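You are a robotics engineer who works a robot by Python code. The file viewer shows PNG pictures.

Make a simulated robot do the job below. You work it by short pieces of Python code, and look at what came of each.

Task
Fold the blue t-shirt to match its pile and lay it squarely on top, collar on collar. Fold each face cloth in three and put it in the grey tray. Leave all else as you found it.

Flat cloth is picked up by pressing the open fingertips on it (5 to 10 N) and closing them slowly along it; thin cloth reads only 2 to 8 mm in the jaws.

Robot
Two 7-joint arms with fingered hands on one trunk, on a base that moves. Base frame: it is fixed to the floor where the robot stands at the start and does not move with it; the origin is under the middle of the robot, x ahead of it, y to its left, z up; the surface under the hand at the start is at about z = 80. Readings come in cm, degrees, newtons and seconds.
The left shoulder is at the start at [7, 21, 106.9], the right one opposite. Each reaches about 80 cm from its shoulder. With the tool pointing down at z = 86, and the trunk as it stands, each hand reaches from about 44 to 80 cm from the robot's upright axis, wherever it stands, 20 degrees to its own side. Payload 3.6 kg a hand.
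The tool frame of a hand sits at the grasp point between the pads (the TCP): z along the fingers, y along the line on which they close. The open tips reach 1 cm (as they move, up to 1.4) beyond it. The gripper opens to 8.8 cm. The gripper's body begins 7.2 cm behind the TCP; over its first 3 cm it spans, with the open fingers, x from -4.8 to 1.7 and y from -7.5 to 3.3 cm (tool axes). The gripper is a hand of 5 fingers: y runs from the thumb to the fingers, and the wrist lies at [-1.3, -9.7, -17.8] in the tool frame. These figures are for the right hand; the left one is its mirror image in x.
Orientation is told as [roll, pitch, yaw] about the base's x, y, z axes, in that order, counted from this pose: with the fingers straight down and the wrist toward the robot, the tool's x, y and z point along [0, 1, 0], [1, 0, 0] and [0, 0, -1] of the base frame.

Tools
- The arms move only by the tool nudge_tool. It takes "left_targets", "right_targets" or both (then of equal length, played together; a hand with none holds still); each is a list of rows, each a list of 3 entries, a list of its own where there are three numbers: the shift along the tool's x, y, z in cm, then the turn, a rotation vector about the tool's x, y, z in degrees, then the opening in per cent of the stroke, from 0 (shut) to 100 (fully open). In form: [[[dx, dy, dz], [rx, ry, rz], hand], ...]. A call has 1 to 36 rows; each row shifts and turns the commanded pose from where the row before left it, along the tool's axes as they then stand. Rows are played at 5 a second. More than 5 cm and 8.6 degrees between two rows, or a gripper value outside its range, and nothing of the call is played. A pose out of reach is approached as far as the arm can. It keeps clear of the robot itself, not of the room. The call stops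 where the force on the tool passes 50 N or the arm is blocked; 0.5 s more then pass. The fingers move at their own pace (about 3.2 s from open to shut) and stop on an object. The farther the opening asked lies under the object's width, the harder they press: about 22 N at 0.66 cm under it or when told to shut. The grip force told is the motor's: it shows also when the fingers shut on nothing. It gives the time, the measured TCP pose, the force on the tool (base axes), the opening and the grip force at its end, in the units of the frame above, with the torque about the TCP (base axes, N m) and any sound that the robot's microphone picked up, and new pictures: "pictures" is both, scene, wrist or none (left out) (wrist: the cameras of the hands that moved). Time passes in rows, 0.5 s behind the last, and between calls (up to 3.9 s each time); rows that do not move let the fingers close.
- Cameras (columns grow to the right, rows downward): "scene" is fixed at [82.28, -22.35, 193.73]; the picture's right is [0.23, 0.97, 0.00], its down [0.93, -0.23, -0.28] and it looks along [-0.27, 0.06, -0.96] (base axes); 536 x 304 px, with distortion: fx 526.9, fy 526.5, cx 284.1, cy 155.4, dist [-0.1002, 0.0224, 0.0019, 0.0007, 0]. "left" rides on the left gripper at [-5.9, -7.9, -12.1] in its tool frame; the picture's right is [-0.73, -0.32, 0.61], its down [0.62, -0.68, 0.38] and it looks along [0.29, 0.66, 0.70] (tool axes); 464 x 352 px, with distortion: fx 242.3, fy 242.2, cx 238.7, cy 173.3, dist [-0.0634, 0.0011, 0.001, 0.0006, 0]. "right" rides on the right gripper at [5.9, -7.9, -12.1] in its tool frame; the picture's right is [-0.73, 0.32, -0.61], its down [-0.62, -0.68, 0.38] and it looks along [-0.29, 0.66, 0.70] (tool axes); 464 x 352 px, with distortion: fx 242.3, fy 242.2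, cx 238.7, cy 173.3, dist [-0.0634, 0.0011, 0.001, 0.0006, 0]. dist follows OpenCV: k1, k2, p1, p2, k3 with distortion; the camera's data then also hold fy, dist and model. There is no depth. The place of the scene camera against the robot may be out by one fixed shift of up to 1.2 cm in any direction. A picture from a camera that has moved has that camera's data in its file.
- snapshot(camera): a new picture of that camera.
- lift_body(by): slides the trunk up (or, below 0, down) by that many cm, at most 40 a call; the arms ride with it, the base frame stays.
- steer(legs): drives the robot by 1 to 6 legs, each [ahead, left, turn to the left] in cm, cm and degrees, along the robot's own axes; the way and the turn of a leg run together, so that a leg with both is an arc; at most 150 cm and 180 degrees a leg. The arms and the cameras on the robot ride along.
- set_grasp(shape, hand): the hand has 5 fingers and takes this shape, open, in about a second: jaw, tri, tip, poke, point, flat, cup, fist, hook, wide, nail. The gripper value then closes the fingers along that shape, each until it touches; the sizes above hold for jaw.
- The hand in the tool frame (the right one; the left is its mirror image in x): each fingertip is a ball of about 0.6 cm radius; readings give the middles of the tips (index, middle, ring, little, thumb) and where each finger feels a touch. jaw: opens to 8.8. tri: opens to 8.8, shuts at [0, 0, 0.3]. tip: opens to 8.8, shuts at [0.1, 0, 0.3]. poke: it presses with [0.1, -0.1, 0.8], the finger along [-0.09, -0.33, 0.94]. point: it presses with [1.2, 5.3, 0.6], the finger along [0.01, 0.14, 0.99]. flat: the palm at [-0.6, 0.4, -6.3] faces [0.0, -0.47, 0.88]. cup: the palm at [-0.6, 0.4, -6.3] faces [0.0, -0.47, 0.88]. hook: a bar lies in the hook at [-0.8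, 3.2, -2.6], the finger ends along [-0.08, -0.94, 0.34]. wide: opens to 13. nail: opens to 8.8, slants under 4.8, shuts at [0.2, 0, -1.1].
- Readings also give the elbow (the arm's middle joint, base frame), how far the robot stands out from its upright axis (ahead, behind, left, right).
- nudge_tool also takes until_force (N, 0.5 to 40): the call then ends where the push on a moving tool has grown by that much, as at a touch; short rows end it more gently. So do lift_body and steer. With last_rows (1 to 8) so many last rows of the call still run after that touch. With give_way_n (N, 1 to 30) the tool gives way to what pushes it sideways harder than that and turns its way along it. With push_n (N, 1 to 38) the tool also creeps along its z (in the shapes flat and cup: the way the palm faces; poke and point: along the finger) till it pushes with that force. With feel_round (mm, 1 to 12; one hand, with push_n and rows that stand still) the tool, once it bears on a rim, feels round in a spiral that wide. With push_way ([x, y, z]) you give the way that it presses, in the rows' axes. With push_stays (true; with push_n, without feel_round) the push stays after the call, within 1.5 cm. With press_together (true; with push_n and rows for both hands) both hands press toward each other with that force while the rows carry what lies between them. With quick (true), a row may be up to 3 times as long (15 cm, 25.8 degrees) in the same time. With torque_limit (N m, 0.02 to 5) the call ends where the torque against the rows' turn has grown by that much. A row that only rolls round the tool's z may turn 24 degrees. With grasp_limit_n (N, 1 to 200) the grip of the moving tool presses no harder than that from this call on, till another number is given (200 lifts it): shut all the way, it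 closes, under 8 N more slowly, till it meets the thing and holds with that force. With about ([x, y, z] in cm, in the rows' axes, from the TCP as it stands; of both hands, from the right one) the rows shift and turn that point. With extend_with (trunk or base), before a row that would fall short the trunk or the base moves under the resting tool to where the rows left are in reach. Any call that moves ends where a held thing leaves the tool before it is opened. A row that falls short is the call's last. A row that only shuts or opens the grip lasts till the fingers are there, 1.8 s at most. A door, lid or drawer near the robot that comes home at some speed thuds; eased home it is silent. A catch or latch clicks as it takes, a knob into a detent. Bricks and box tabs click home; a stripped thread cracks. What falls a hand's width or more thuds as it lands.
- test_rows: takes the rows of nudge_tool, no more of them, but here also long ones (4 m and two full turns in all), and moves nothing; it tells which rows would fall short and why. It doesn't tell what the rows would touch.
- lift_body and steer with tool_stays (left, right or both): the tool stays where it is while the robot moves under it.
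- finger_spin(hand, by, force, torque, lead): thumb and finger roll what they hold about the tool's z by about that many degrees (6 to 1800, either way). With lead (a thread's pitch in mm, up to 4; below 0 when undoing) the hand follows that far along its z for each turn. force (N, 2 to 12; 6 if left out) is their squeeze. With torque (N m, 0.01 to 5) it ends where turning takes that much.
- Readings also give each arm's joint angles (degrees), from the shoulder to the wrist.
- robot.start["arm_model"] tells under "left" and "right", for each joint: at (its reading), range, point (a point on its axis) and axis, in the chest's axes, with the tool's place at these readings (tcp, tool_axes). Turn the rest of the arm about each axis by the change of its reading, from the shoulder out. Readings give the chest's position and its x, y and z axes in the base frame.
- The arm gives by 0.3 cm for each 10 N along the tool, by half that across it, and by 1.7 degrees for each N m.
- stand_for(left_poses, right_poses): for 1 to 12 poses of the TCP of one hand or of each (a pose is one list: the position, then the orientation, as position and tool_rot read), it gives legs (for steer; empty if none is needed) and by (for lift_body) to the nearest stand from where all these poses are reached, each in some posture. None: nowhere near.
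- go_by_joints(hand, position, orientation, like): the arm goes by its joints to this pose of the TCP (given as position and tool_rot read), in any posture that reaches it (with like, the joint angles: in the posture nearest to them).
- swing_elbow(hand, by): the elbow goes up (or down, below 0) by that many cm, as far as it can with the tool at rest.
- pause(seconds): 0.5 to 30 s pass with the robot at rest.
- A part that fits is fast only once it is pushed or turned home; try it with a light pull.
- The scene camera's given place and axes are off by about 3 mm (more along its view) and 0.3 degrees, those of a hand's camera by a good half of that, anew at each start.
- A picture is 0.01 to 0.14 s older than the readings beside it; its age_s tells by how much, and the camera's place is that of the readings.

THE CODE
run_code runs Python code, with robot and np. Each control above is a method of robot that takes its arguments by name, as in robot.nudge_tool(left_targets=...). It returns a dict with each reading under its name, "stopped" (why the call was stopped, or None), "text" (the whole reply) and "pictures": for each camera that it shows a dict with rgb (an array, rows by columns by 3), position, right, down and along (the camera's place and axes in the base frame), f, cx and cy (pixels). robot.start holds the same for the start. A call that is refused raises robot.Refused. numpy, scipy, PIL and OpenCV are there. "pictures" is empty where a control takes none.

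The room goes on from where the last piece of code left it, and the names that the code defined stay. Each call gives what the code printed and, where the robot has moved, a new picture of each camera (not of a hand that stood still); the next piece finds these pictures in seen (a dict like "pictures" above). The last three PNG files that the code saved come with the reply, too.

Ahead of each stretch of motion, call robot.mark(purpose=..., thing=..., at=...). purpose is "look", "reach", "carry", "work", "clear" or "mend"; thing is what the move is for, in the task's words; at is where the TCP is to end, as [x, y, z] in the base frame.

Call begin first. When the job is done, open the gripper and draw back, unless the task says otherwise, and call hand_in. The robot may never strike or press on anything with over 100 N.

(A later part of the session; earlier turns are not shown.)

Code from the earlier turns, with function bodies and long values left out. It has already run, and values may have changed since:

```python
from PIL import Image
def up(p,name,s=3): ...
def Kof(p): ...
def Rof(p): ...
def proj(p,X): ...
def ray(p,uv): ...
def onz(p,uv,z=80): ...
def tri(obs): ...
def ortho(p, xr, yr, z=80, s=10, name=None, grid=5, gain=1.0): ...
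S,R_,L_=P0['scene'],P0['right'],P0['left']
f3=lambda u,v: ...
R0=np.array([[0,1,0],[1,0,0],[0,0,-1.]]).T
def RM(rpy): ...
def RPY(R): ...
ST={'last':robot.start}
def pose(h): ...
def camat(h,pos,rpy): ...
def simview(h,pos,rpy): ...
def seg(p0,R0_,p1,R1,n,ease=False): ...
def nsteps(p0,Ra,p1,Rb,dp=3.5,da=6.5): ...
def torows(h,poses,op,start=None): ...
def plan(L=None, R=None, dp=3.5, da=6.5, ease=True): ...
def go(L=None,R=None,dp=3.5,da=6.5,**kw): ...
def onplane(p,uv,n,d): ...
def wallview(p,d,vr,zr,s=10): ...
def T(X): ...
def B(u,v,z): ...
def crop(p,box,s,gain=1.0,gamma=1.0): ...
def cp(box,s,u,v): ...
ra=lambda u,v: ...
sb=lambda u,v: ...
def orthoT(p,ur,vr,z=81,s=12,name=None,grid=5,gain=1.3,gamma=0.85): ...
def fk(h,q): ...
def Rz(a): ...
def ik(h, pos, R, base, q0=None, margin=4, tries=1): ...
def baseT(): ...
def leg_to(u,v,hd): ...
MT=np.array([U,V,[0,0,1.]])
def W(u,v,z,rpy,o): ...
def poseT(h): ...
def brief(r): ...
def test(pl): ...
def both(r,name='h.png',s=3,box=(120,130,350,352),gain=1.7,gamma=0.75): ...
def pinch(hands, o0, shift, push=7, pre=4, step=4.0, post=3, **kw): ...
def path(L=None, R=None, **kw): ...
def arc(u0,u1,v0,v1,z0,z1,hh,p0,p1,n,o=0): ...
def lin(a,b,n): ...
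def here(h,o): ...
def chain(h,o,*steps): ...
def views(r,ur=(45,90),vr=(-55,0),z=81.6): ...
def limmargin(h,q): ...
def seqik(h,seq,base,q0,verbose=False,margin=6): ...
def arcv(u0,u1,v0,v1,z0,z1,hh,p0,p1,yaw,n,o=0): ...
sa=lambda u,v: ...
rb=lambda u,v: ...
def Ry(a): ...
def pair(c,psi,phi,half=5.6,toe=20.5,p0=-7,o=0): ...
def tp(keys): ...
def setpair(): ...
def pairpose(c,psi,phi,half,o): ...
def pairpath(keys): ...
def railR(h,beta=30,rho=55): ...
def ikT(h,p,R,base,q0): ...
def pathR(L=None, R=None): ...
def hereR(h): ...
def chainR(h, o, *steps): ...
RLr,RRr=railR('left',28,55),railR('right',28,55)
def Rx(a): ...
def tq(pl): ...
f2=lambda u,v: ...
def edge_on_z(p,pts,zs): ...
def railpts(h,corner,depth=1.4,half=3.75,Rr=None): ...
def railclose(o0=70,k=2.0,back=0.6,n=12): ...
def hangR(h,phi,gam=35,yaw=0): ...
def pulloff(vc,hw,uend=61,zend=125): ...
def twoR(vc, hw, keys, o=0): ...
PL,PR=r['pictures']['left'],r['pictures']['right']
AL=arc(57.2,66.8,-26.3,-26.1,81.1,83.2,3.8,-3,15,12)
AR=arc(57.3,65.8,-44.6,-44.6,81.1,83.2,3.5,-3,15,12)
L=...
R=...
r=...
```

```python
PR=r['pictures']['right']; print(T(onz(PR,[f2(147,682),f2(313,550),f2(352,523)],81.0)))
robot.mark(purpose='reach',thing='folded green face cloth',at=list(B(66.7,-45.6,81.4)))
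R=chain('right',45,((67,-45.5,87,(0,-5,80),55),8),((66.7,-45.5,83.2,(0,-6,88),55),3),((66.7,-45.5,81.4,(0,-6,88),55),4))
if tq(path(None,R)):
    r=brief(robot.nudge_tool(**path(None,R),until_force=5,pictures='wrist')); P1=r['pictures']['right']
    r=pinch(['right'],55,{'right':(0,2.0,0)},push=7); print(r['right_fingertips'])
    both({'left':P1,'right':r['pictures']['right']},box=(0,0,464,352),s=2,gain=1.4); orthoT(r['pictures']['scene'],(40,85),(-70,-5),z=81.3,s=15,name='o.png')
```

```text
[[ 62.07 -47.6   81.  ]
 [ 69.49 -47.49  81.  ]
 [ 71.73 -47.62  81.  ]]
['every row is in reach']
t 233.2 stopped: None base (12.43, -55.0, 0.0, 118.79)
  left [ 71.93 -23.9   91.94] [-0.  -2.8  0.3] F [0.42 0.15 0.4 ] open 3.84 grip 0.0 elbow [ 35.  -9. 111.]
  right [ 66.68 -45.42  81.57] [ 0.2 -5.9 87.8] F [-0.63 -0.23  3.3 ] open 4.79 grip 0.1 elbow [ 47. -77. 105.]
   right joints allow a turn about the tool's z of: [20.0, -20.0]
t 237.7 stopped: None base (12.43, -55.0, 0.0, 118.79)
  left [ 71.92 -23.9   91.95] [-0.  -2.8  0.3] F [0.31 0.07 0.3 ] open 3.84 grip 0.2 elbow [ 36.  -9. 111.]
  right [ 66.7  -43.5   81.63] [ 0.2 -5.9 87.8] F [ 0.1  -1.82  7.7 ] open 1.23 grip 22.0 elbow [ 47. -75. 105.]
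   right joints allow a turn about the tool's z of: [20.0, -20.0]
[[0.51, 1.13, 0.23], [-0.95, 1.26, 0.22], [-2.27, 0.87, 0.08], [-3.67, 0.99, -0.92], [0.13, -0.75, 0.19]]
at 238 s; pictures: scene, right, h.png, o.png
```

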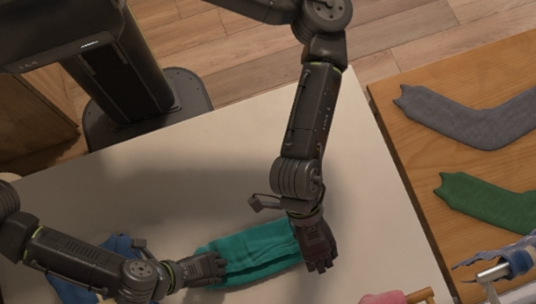

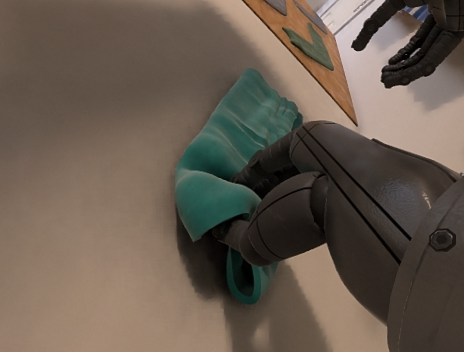

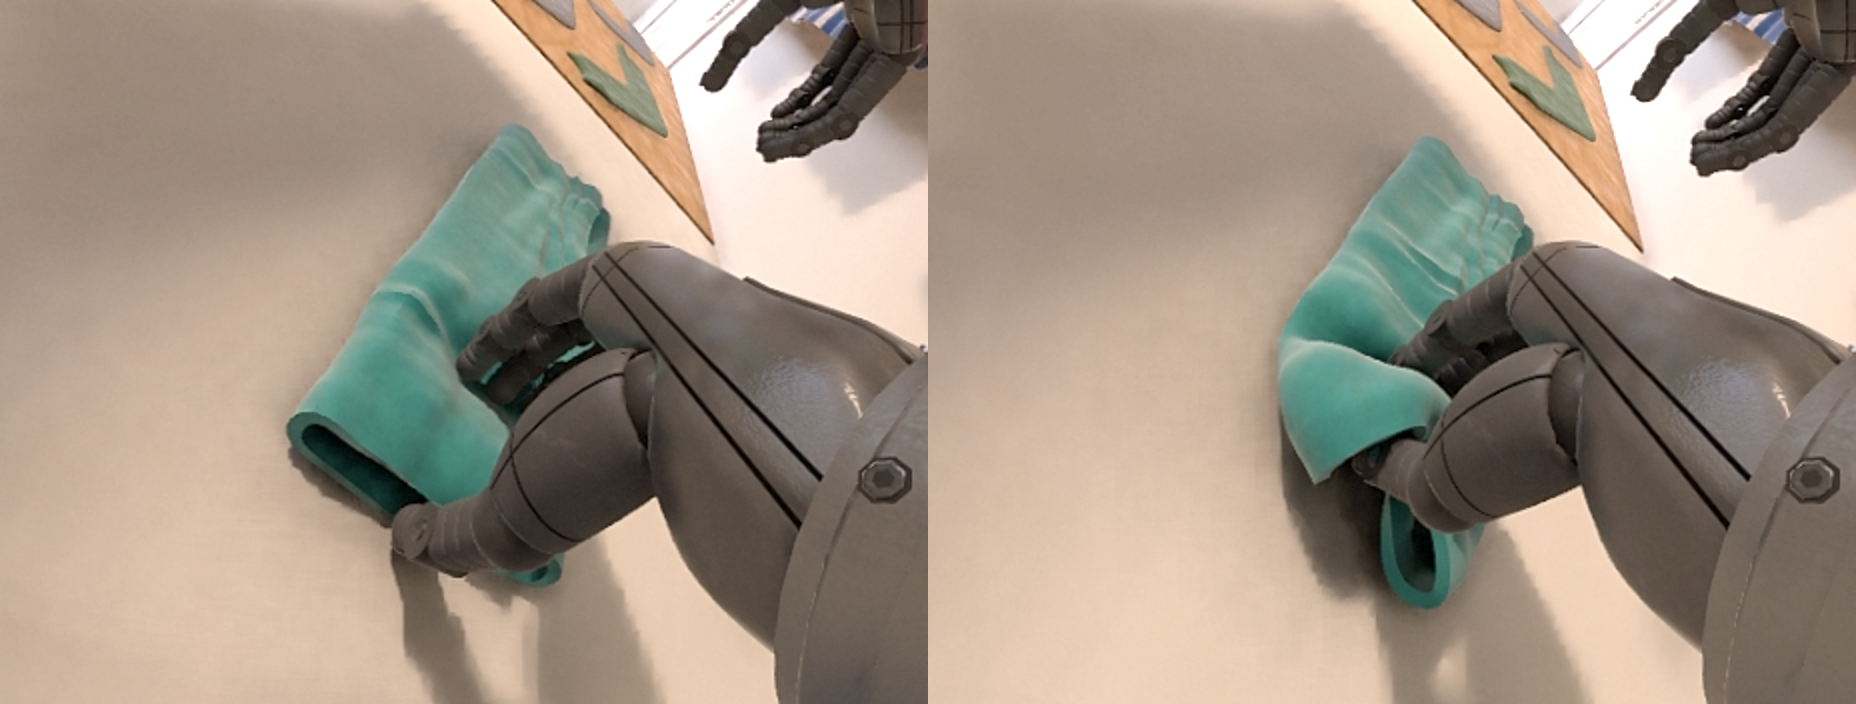

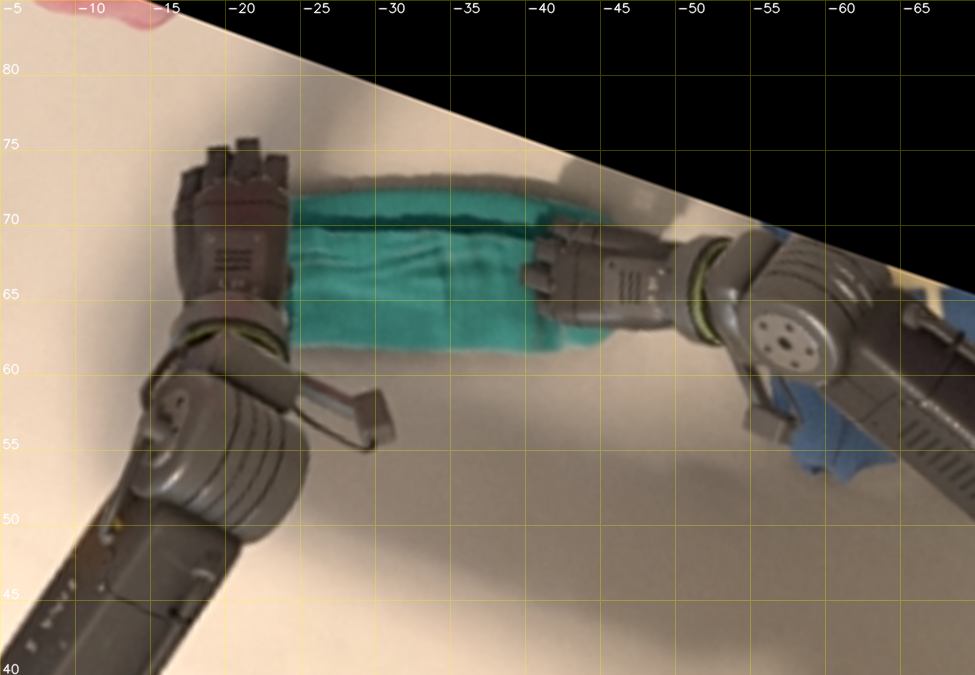

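```python
robot.mark(purpose='carry',thing='folded green face cloth',at=list(B(53.5,-101,82.5)))
R=chainR('right',0,((66.7,-42,90),RM((0,-14,88)),0,5),((66.7,-39.5,100),RM((0,-25,84)),0,5),((66,-45,110),RM((0,-32,62)),0,6))
R2_=R+[( np.array(p,float),RM(q_),0) for p,q_ in [((66,-72,112),(0,-35,20)),((71,-101,108),(0,-35,0)),((71,-101,102),(0,-35,0)),((62,-101,92),(0,-25,0)),((53.5,-101,82.5),(0,-5,0))]]
tq(pathR(None,R2_))
if tq(pathR(None,R)):
    r=brief(robot.nudge_tool(**pathR(None,R),pictures='both')); PL=robot.snapshot(camera='left')['pictures']['left']
    both({'left':PL,'right':r['pictures']['right']},box=(0,0,464,352),s=2,gain=1.4); Image.fromarray(crop(r['pictures']['scene'],(60,150,330,304),5,1.5,.75)).save('a.png')
```

```text
['every row is in reach']
['every row is in reach']
t 241.3 stopped: None base (12.43, -55.0, 0.0, 118.76)
  left [ 71.95 -23.91  91.93] [ 0.  -2.7  0.3] F [-0.1   0.01  0.  ] open 3.84 grip 0.2 elbow [ 35.  -9. 111.]
  right [ 65.84 -45.04 109.8 ] [ -0.3 -32.   62.3] F [ 0.23  1.18 -1.1 ] open 0.95 grip 22.1 elbow [ 47. -88. 114.]
   right joints allow a turn about the tool's z of: [190.0, -10.0]
at 241 s; pictures: scene, right, h.png, a.png
```

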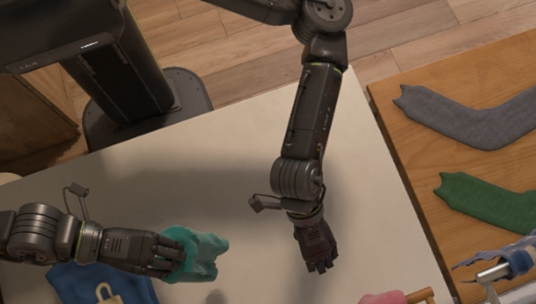

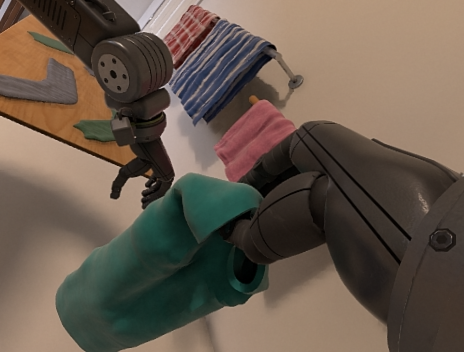

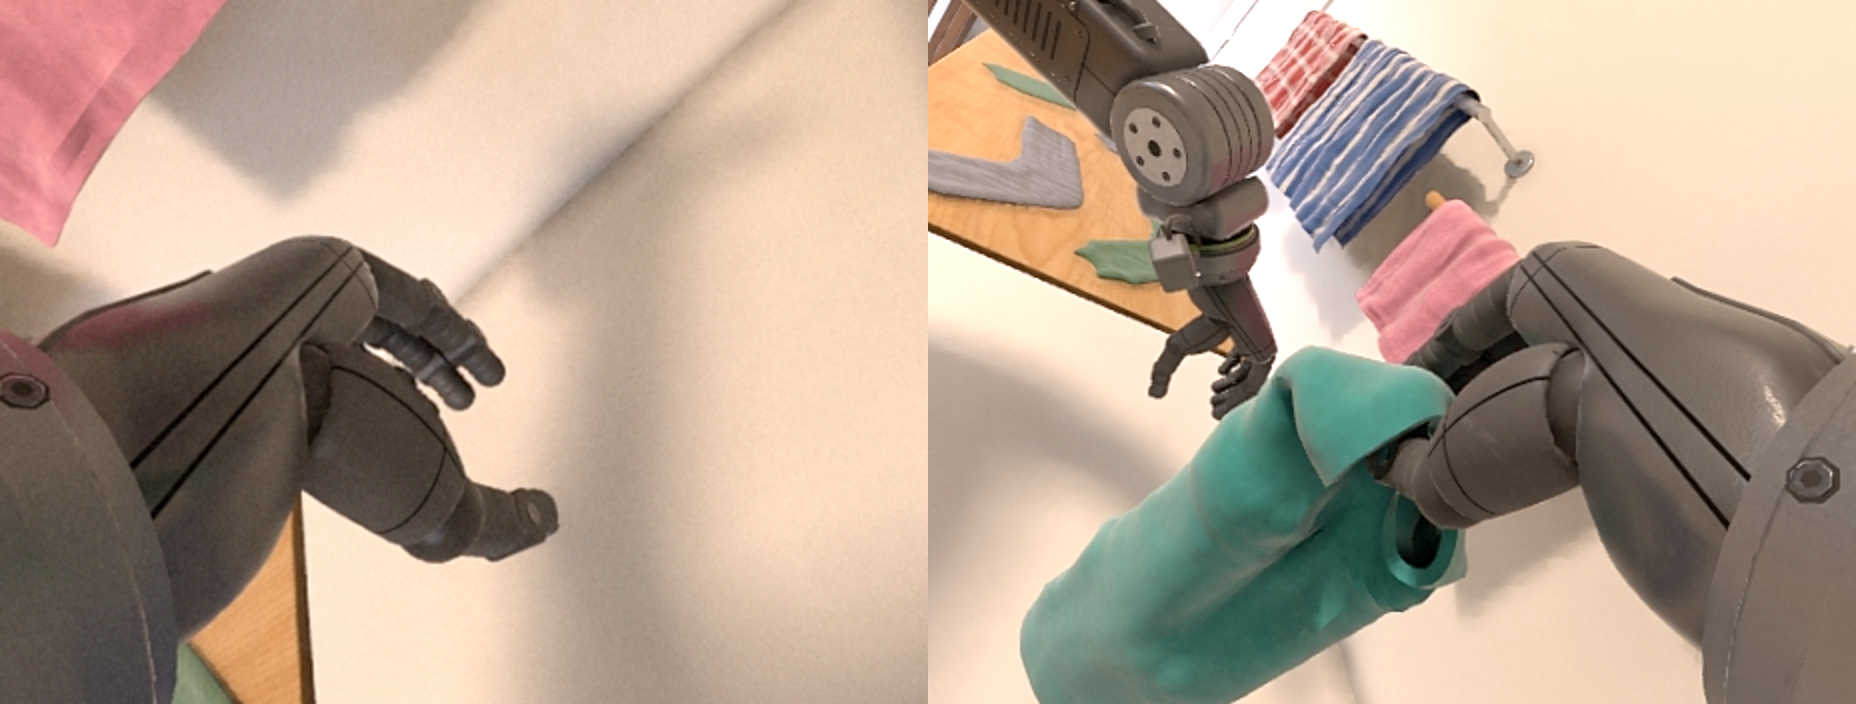

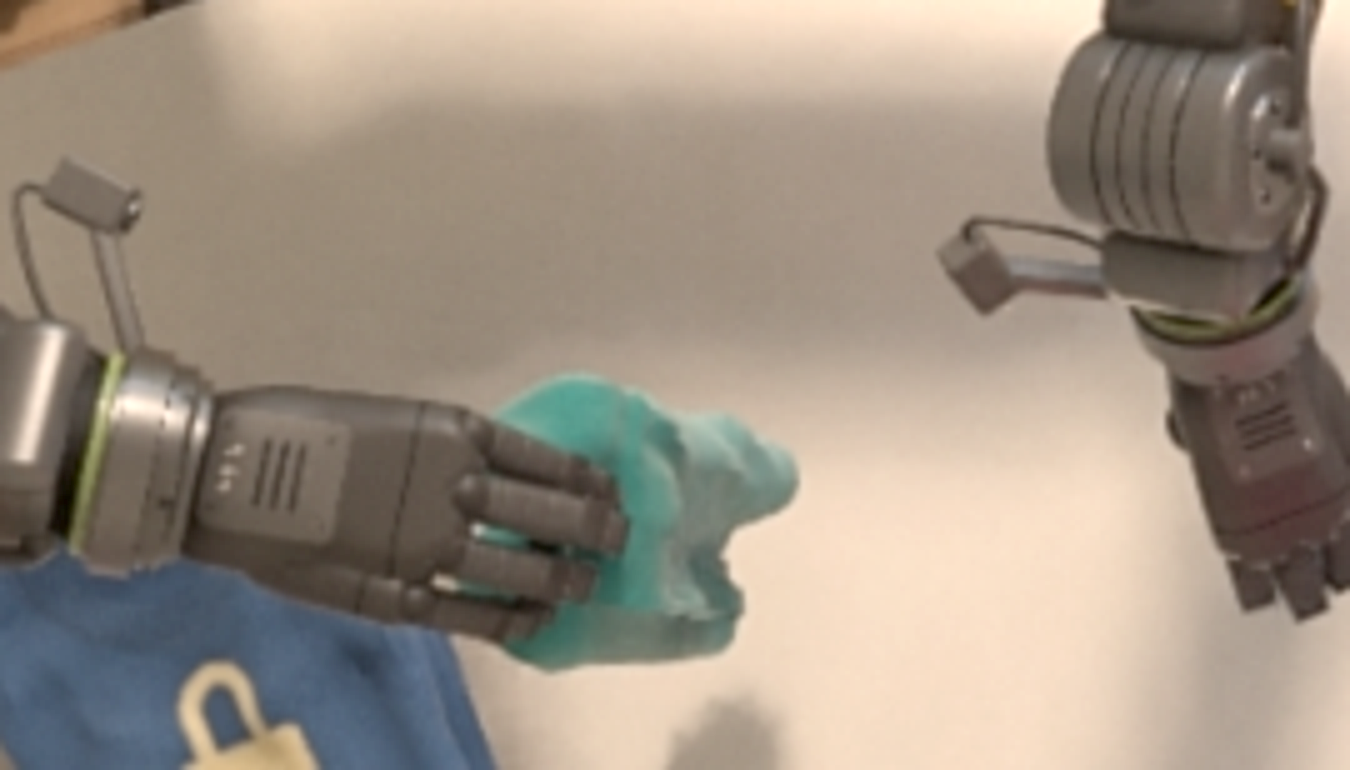

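```python
R=chainR('right',0,((66,-70,112.5),RM((0,-30,22)),0,9),((70.5,-101,109),RM((0,-25,0)),0,12))
if tq(pathR(None,R)):
    r=brief(robot.nudge_tool(**pathR(None,R),pictures='wrist')); PR=r['pictures']['right']
    Image.fromarray(crop(PR,(0,0,464,352),3,1.5,.75)).save('a.png'); orthoT(PR,(40,95),(-125,-75),z=86,s=14,name='o.png')
```

```text
['every row is in reach']
t 248.3 stopped: None base (12.43, -55.0, 0.0, 118.86)
  left [ 71.95 -24.02  91.97] [ 0.1 -2.7  0.2] F [ 0.08 -0.21 -0.2 ] open 3.84 grip 0.1 elbow [ 36.  -9. 111.]
  right [  70.27 -101.09  108.71] [  0.4 -24.8  -0.4] F [ 0.01  0.1  -0.5 ] open 0.8 grip 21.9 elbow [  25. -106.  118.]
   right joints allow a turn about the tool's z of: [60.0, -80.0]
at 248 s; pictures: scene, right, a.png, o.png
```

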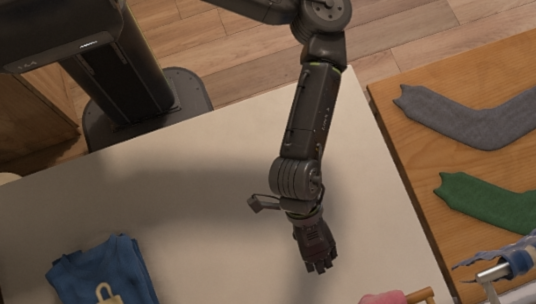

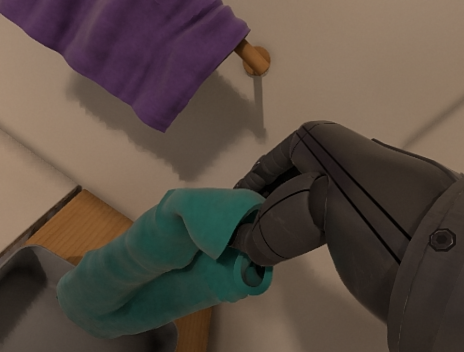

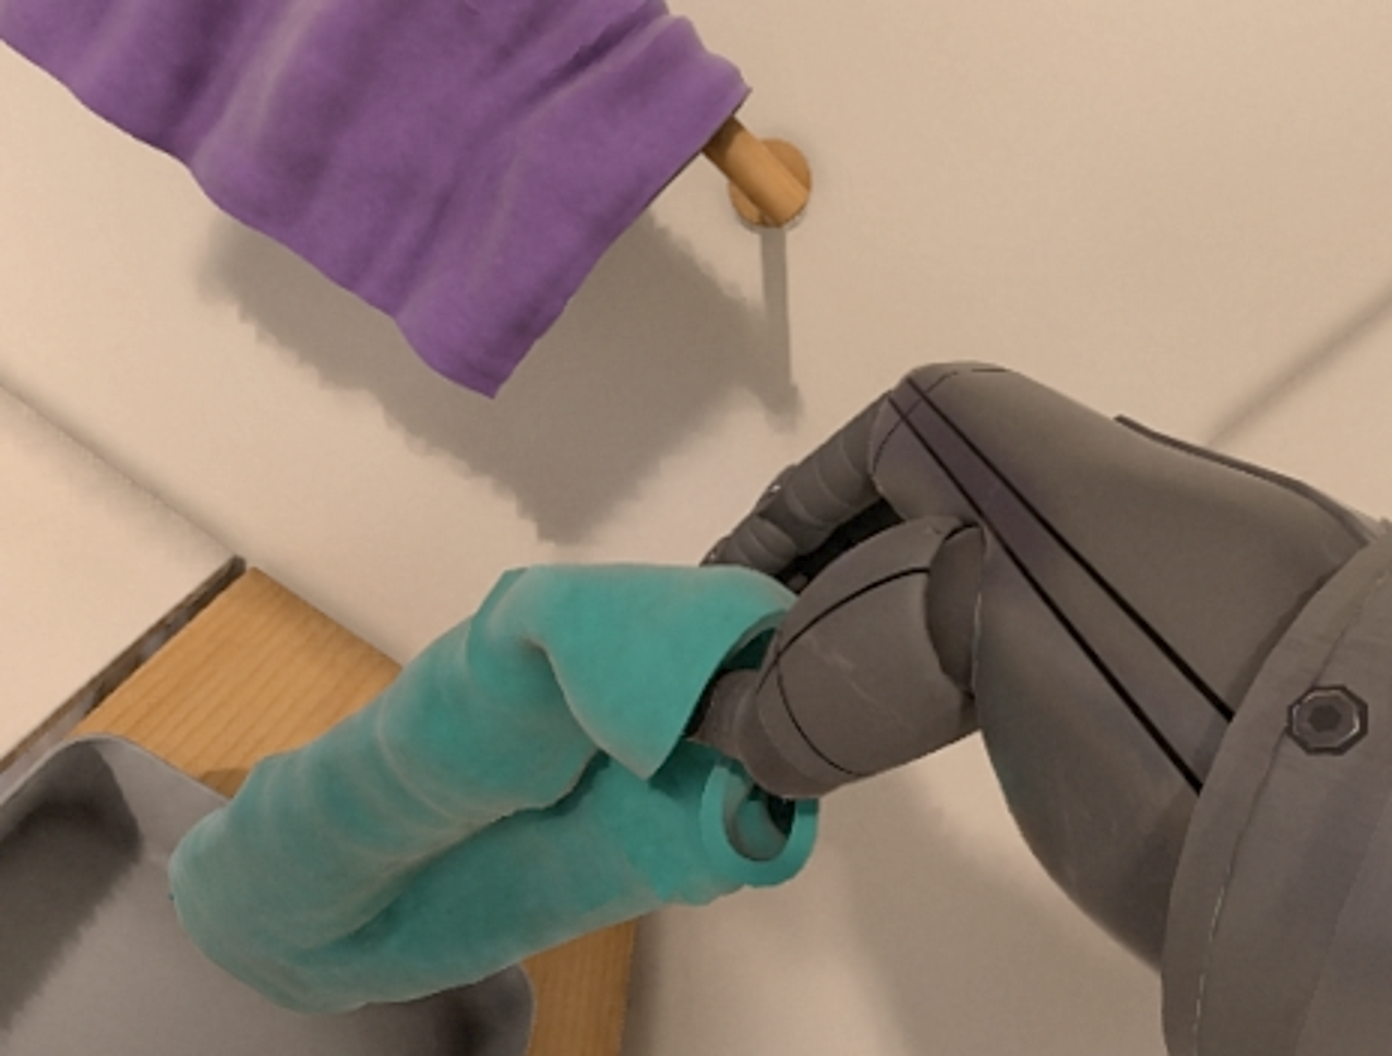

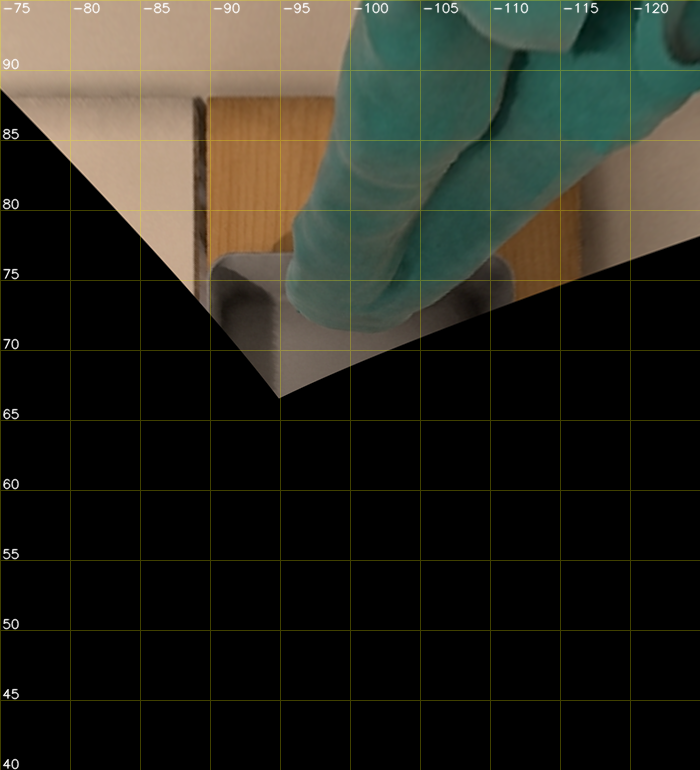

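```python
def laytray(z0=0,v=-101.3,du=0):
    return chainR('right',0,((72.3+du,v,101.8+z0),RM((0,-25,0)),0,5),((69.3+du,v,99.3+z0),RM((0,-25,0)),0,4),((63+du,v,95.2+z0),RM((0,-22,0)),0,5),((57+du,v,88.8+z0),RM((0,-15,0)),0,6),((53.4+du,v,82.7+z0),RM((0,-6,0)),0,6))
R=laytray()
if tq(pathR(None,R)):
    r=brief(robot.nudge_tool(**pathR(None,R[:-4]))); r=brief(robot.nudge_tool(**pathR(None,R[-4:]),until_force=5,pictures='wrist')); PR=r['pictures']['right']
    Image.fromarray(crop(PR,(0,0,464,352),3,1.5,.75)).save('a.png'); orthoT(PR,(40,85),(-120,-80),z=81.5,s=14,name='o.png')
```

```text
['every row is in reach']
t 255.9 stopped: None base (12.43, -55.0, 0.0, 118.79)
  left [ 71.96 -24.02  91.96] [ 0.1 -2.7  0.3] F [ 0.17 -0.32 -0.4 ] open 3.84 grip 0.1 elbow [ 36.  -9. 111.]
  right [  55.65 -101.22   86.67] [  0.1 -12.1   0.1] F [-0.22 -0.18  0.  ] open 0.59 grip 22.3 elbow [  19. -107.  119.]
   right joints allow a turn about the tool's z of: [80.0, 0.0]
t 258.2 stopped: None base (12.43, -55.0, 0.0, 118.79)
  left [ 71.96 -24.02  91.96] [ 0.1 -2.7  0.3] F [ 0.09 -0.11  0.2 ] open 3.84 grip 0.0 elbow [ 36.  -9. 111.]
  right [  53.44 -101.31   82.77] [-0.4 -5.9 -0.1] F [ 0.2  -0.02  0.9 ] open 0.59 grip 21.6 elbow [  20. -107.  118.]
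   right joints allow a turn about the tool's z of: [80.0, 0.0]
at 258 s; pictures: scene, right, a.png, o.png
```

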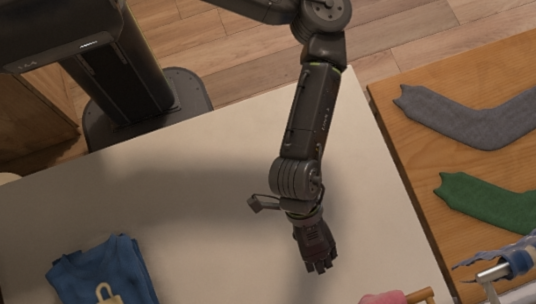

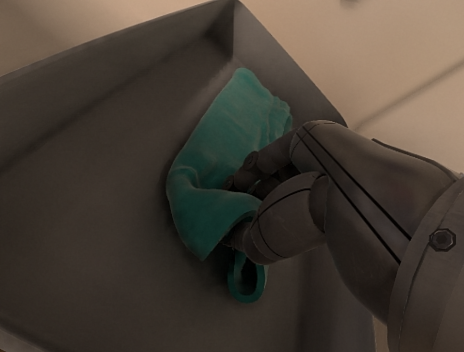

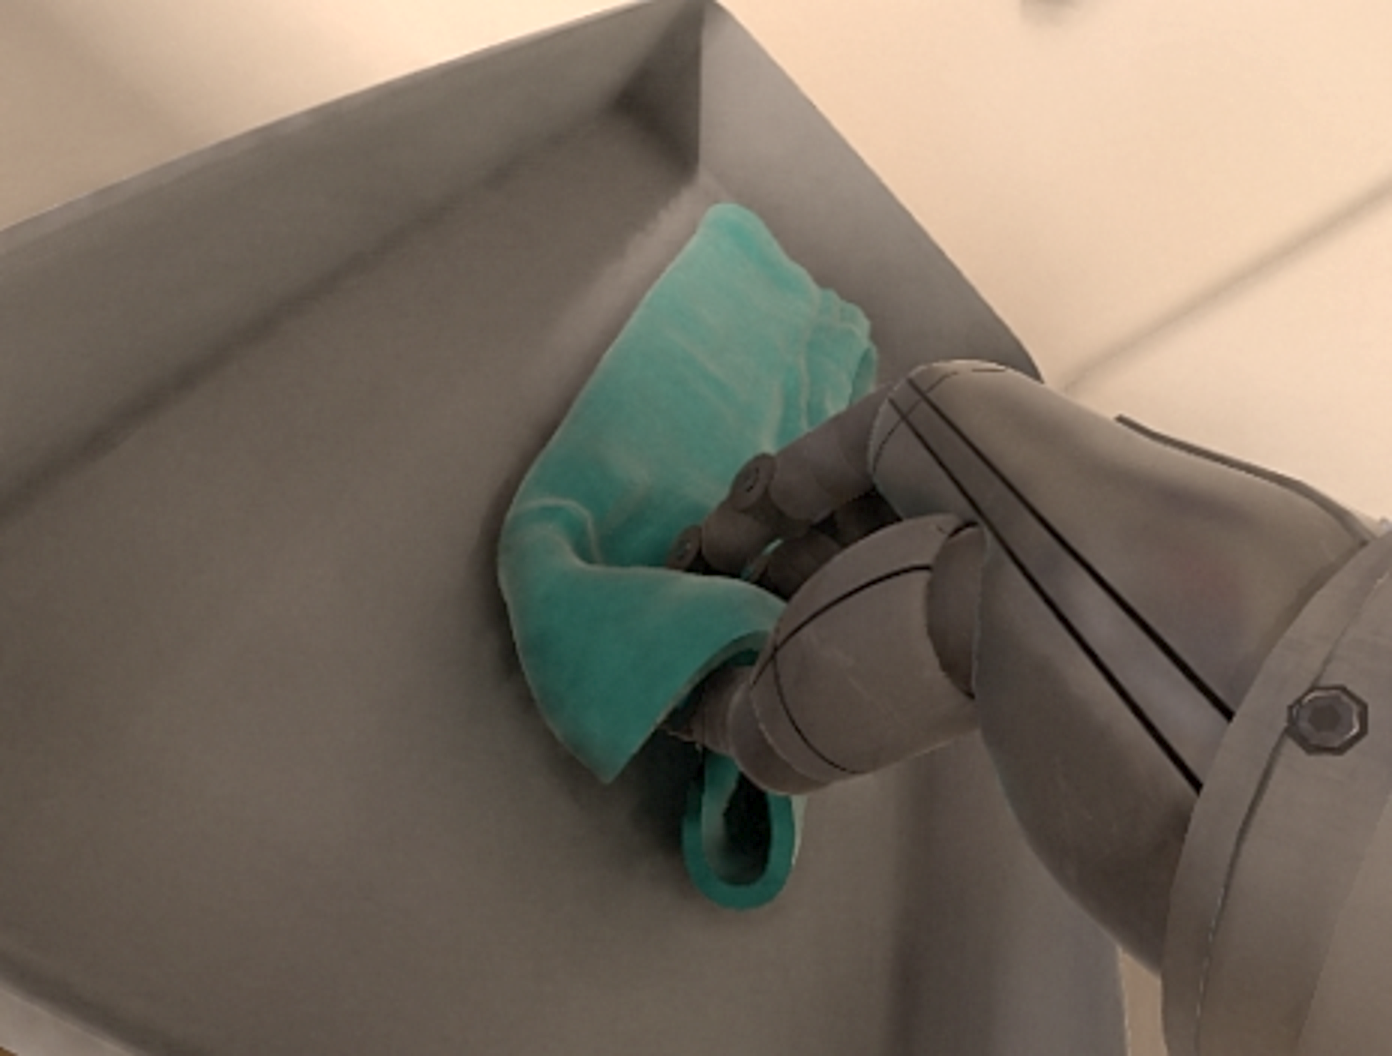

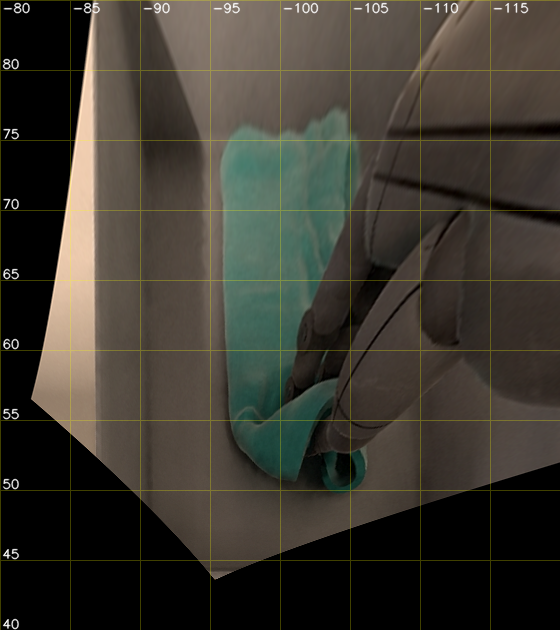

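```python
def letgo(z0=0,v=-101.3,du=0):
    return chainR('right',0,((53.1+du,v,82.8+z0),RM((0,0,0)),25,2),((52.3+du,v,83.0+z0),RM((0,12,0)),65,5),((51.5+du,v,83.6+z0),RM((0,16,0)),65,2),((51+du,v,88.5+z0),RM((0,14,0)),65,3),((53,v+2,99),RM((0,5,0)),70,5))
robot.mark(purpose='clear',thing='folded green face cloth',at=list(B(53,-99,99)))
R=letgo()
if tq(pathR(None,R)):
    r=brief(robot.nudge_tool(**pathR(None,R),pictures='wrist')); PR=r['pictures']['right']
    Image.fromarray(crop(PR,(0,0,464,352),3,1.7,.7)).save('a.png'); orthoT(PR,(40,85),(-120,-80),z=81.5,s=14,name='o.png',gain=1.7)
```

```text
['every row is in reach']
t 262.1 stopped: None base (12.43, -55.0, 0.0, 118.76)
  left [ 71.95 -24.01  91.96] [ 0.1 -2.7  0.3] F [ 0.48 -0.25 -0.3 ] open 3.84 grip 0.0 elbow [ 36.  -9. 111.]
  right [ 52.88 -99.37  98.96] [ 0.3  4.8 -0.1] F [-0.7   0.08  0.1 ] open 6.17 grip 0.0 elbow [  16. -106.  122.]
   right joints allow a turn about the tool's z of: [40.0, -70.0]
at 262 s; pictures: scene, right, a.png, o.png
```

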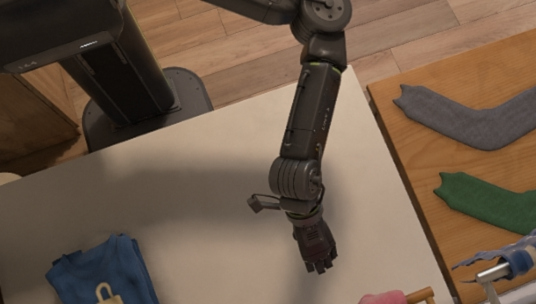

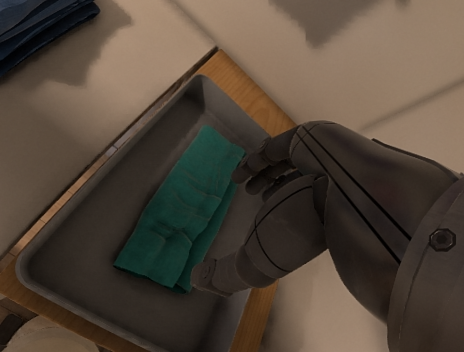

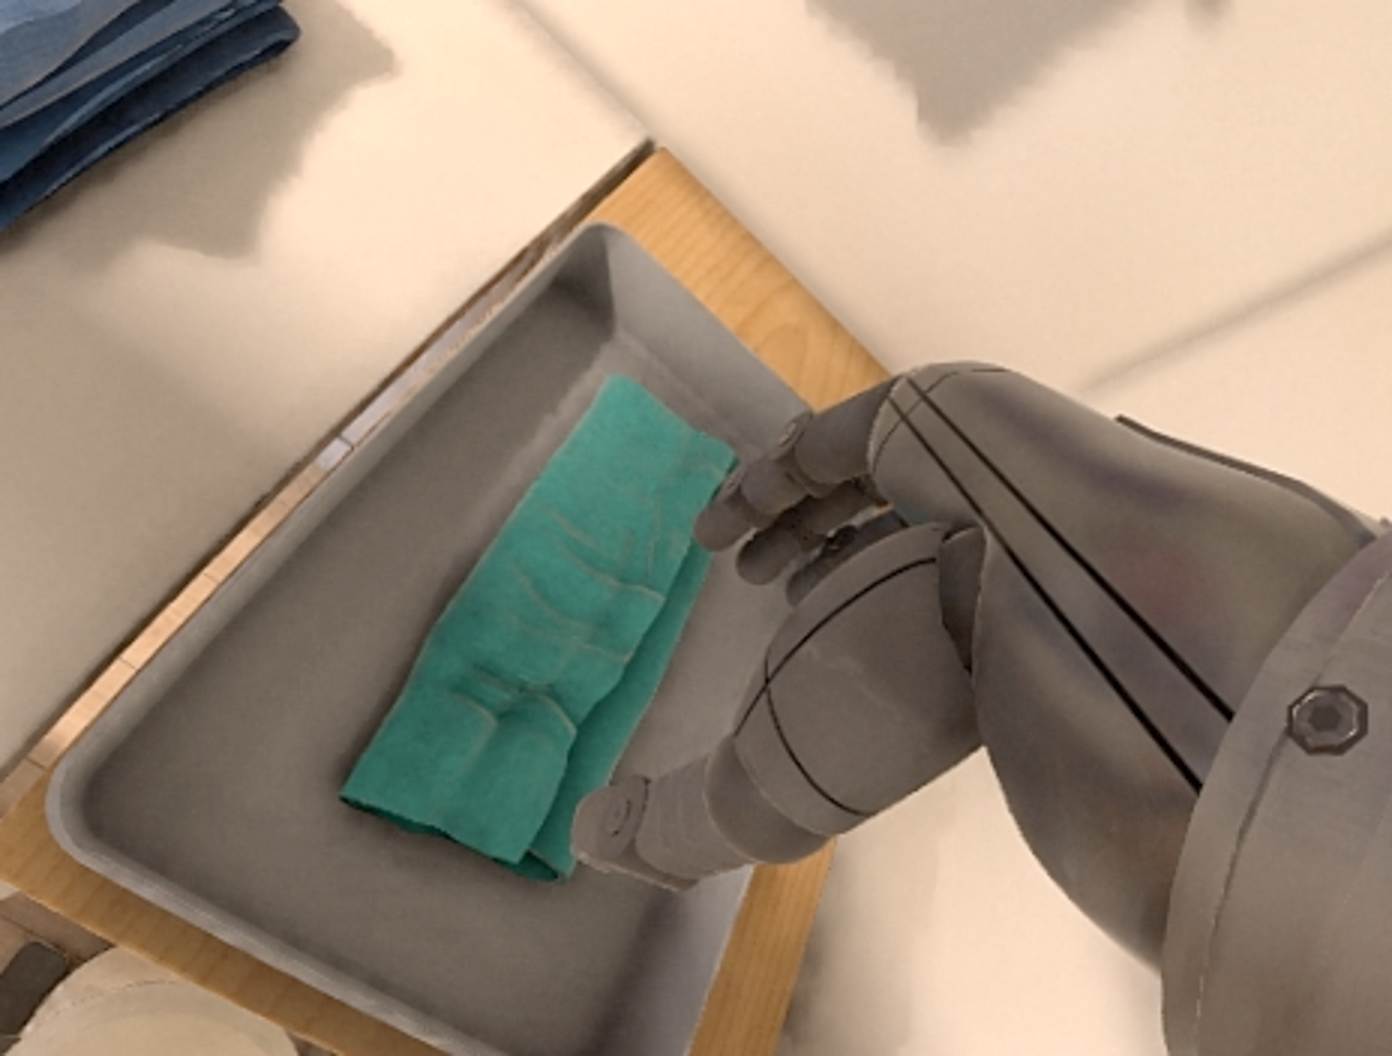

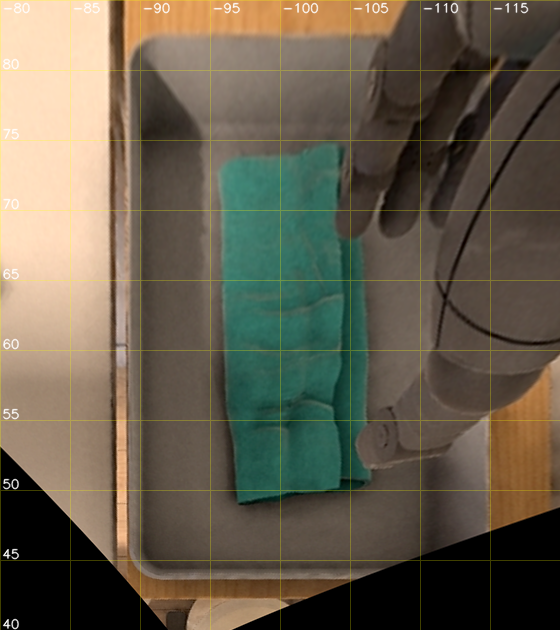

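```python
def inchest(base):
    q=dict(S); Rb=Rz(base[2]).T
    q['position']=Rb@(MT@S['position']-np.array([base[0],base[1],base[3]]))
    for k in('right','down','along'): q[k]=Rb@MT@S[k]
    return q
A_,B_=inchest((15.91,-29.99,9.8,114.84)),inchest((19.48,-47.98,16.2,118.71))
print(tri([(A_,f3(495,180)),(B_,f3(225,303))]),tri([(A_,f3(768,35)),(B_,f3(505,128))]))
for base in [(18,-56,0,118.7),(20,-56,0,118.7),(18,-56,0,112),(20,-56,0,112),(17,-55,-10,118.7),(19,-55,-8,118.7)]:
    print(base,[ikT(h,p,railR(h,28,55),base,q0) for h,p,q0 in(('left',(83.2,-76,106.8),[73,30,-100,60,-110,-65,130]),('right',(84.3,-89,107.7),[40,12,-25,60,-30,50,0]))])
print(ST['last']['left_joint angles'],ST['last']['right_joint angles'])
```

```text
(array([15.28, -9.71, -5.54]), [0.09, 0.09]) (array([15.71,  8.69, -4.6 ]), [0.25, 0.25])
(18, -56, 0, 118.7) [(np.float64(0.0), array([  70.,   -7., -100.,   41., -108.,  -51.,  117.]), array([ 53., -42., 108.])), (np.float64(0.76), array([ 49.,  42., -39.,  44.,  -0.,  75.,  -1.]), array([ 44., -96., 105.]))]
(20, -56, 0, 118.7) [(np.float64(0.0), array([  69.,   -3.,  -98.,   51., -105.,  -49.,  109.]), array([ 55., -40., 108.])), (np.float64(0.16), array([ 45.,  44., -35.,  49.,  -1.,  75.,  -1.]), array([ 45., -97., 104.]))]
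(18, -56, 0, 112) [(np.float64(0.0), array([  76.,   -2.,  -96.,   54., -102.,  -43.,  111.]), array([ 54., -39., 105.])), (np.float64(0.0), array([ 48.,  38., -16.,  49., -23.,  73.,  14.]), array([ 45., -95.,  98.]))]
(20, -56, 0, 112) [(np.float64(0.0), array([ 75.,   1., -95.,  62., -98., -42., 103.]), array([ 56., -37., 104.])), (np.float64(0.0), array([ 42.,  40., -13.,  58., -21.,  69.,  15.]), array([ 45., -96.,  96.]))]
(17, -55, -10, 118.7) [(np.float64(0.0), array([  70.,    8.,  -96.,   55., -102.,  -50.,  107.]), array([ 56., -39., 108.])), (np.float64(2.52), array([ 61.,  27., -50.,  31.,  -0.,  75.,  -1.]), array([ 43., -93., 107.]))]
(19, -55, -8, 118.7) [(np.float64(0.0), array([  69.,    7.,  -96.,   59., -100.,  -49.,  103.]), array([ 57., -38., 108.])), (np.float64(1.5), array([ 56.,  33., -47.,  38.,  -0.,  75.,  -1.]), array([ 44., -95., 106.]))]
[60.3, 59.2, -67.1, 96.4, 49.2, -56.9, 42.6] [57.5, 103.7, -65.3, 119.1, 81.5, -49.7, 22.1]
at 262 s; pictures: none, as the robot has not moved
```

```python
robot.mark(purpose='reach',thing='purple face cloth',at=list(B(84,-90.5,106.5)))
L=chainR('left',45,((68,-42,104),Rz(-35)@Ry(-45)@R0,70,11),((68,-72.5,107.5),RLr,70,13))
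R=chainR('right',70,((63,-96,107),Rz(35)@Ry(-55)@R0,70,11),((69,-91,108),RRr,70,13))
if tq(pathR(L,R)):
    r=brief(robot.nudge_tool(**pathR(L,R),pictures='both')); print(r['left_joint angles'],r['right_joint angles'])
    PA=r['pictures']; both(r,box=(0,0,464,352),s=2,gain=1.4)
```

```text
['right hand would fall short: row 11, 12, 13, 14, 15, 16, 17, 18, 19, 20, 21, 22, 23, 24 (row 11: joint 3, 5 at its end (1 is at the shoulder); short by 0.6 cm and 4.0 deg']
at 262 s; pictures: scene
```

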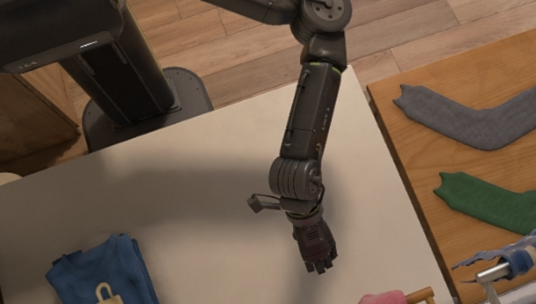

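```python
cands=[((63,-94,107),Ry(-60)@R0),((63,-92,107),Rz(-15)@Ry(-55)@R0),((63,-90,107),Rx(-20)@Ry(-60)@R0),((62,-84,106),Rz(15)@Ry(-55)@R0),((64,-88,108),Rz(10)@Ry(-70)@R0),((64,-92,108),Ry(-85)@R0)]
for mid,Rm in cands:
    tq(pathR(None,chainR('right',70,(mid,Rm,70,12),((69,-91,108),RRr,70,12))))
for q0 in ([25,30,0,85,-40,60,10],[30,60,-40,85,-10,60,0]): print(ikT('right',(69,-91,108),RRr,baseT(),q0))
```

```text
['every row is in reach']
['every row is in reach']
['every row is in reach']
['every row is in reach']
['every row is in reach']
['every row is in reach']
(np.float64(0.0), array([ 21.,  40.,   4.,  69., -25.,  75.,  16.]), array([ 30., -96.,  98.]))
(np.float64(0.0), array([ 26.,  57., -26.,  69.,   7.,  72.,  -3.]), array([  29., -101.,  104.]))
at 262 s; pictures: scene
```

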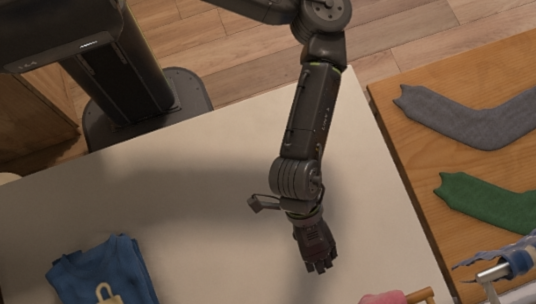

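```python
R=chainR('right',70,((63,-93,107),Rx(-20)@Ry(-60)@R0,70,11),((69,-91,108),RRr,70,13))
if tq(pathR(L,R)):
    r=brief(robot.nudge_tool(**pathR(L,R),pictures='both')); print(r['left_joint angles'],r['right_joint angles'])
    PA=r['pictures']; both(r,box=(0,0,464,352),s=2,gain=1.4)
```

```text
['every row is in reach']
t 268.5 stopped: None base (12.43, -55.0, 0.0, 118.8)
  left [ 67.83 -72.42 107.45] [ 108.3  -30.4 -123. ] F [-2.2  -3.48 -2.3 ] open 6.25 grip 0.0 elbow [ 43. -32.  99.]
  right [ 69.06 -90.92 107.93] [-108.   -30.3  123.2] F [ 2.19 -0.24  0.1 ] open 6.17 grip 0.1 elbow [  32. -103.  113.]
   left joints allow a turn about the tool's z of: [70.0, -80.0] | right joints allow a turn about the tool's z of: [20.0, -70.0]
[48.9, 9.0, -72.8, 83.8, -119.2, -29.1, 92.2] [63.3, 69.1, -90.0, 70.8, -138.8, -80.6, 157.0]
at 269 s; pictures: scene, right, left, h.png
```

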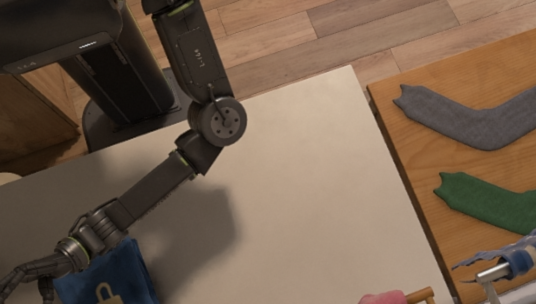

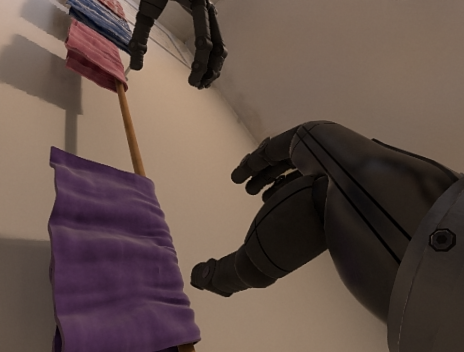

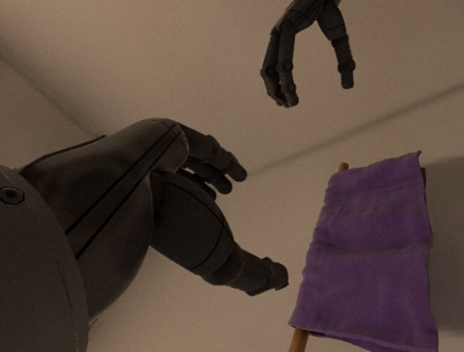

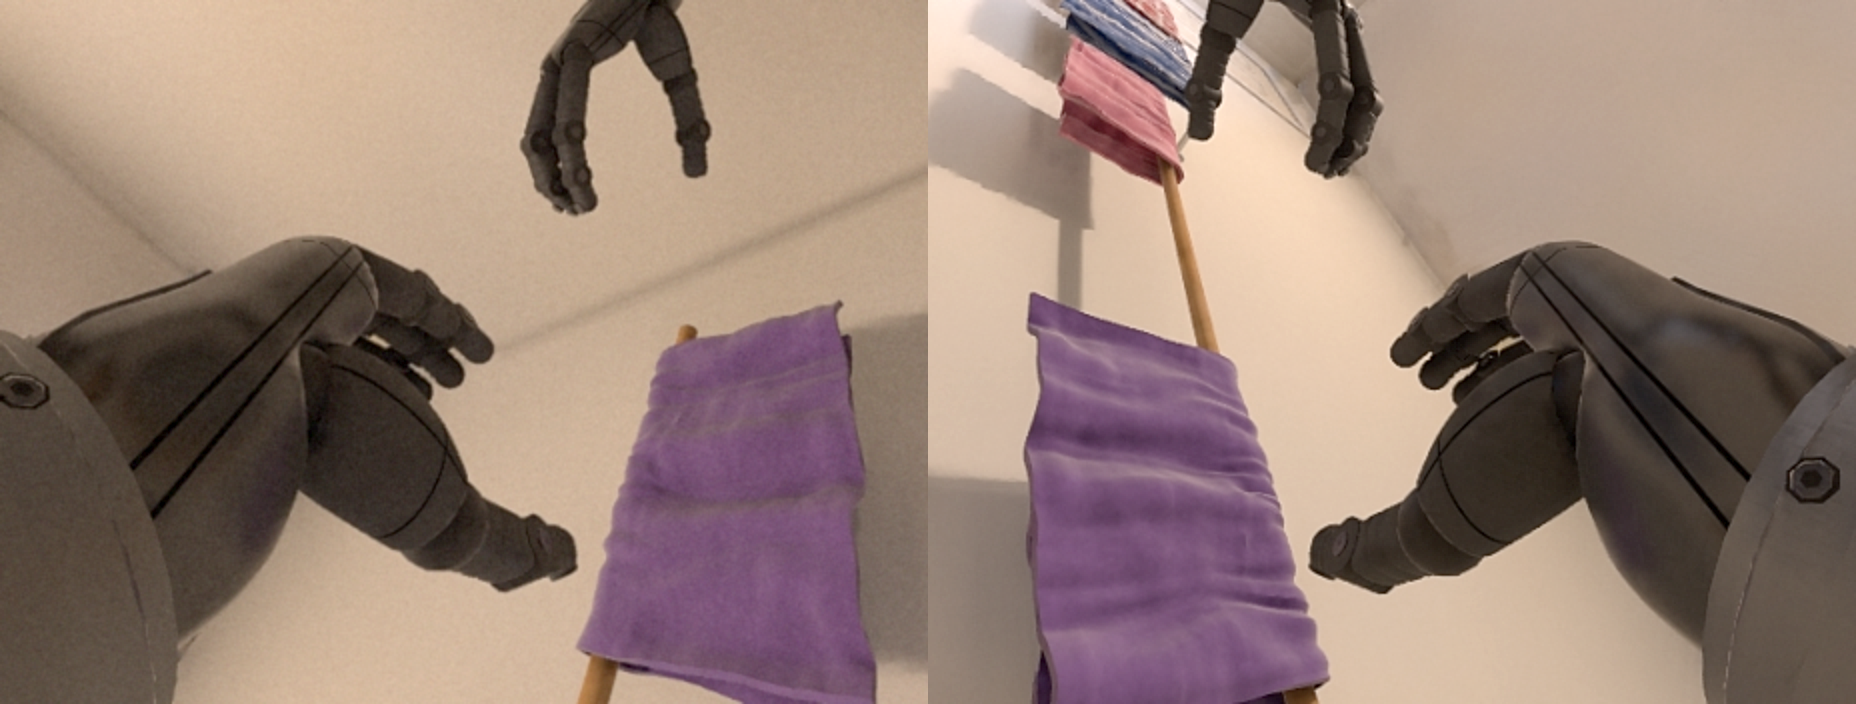

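```python
r=brief(robot.steer(legs=[leg_to(19.8,-55.4,0)]))
PL=robot.snapshot(camera='left')['pictures']['left']; PR=robot.snapshot(camera='right')['pictures']['right']
both({'left':PL,'right':PR},box=(0,0,464,352),s=2,gain=1.6)
```

```text
t 270.5 stopped: None base (19.74, -55.43, -0.1, 118.8)
  left [ 75.25 -72.83 107.43] [ 108.2  -30.4 -123. ] F [-2.37 -3.26 -2.3 ] open 6.25 grip 0.1 elbow [ 50. -32.  99.]
  right [ 76.45 -91.39 107.86] [-108.   -30.3  123.2] F [ 2.51 -0.08  0.4 ] open 6.17 grip 0.0 elbow [  39. -104.  113.]
at 270 s; pictures: scene, right, left, h.png
```

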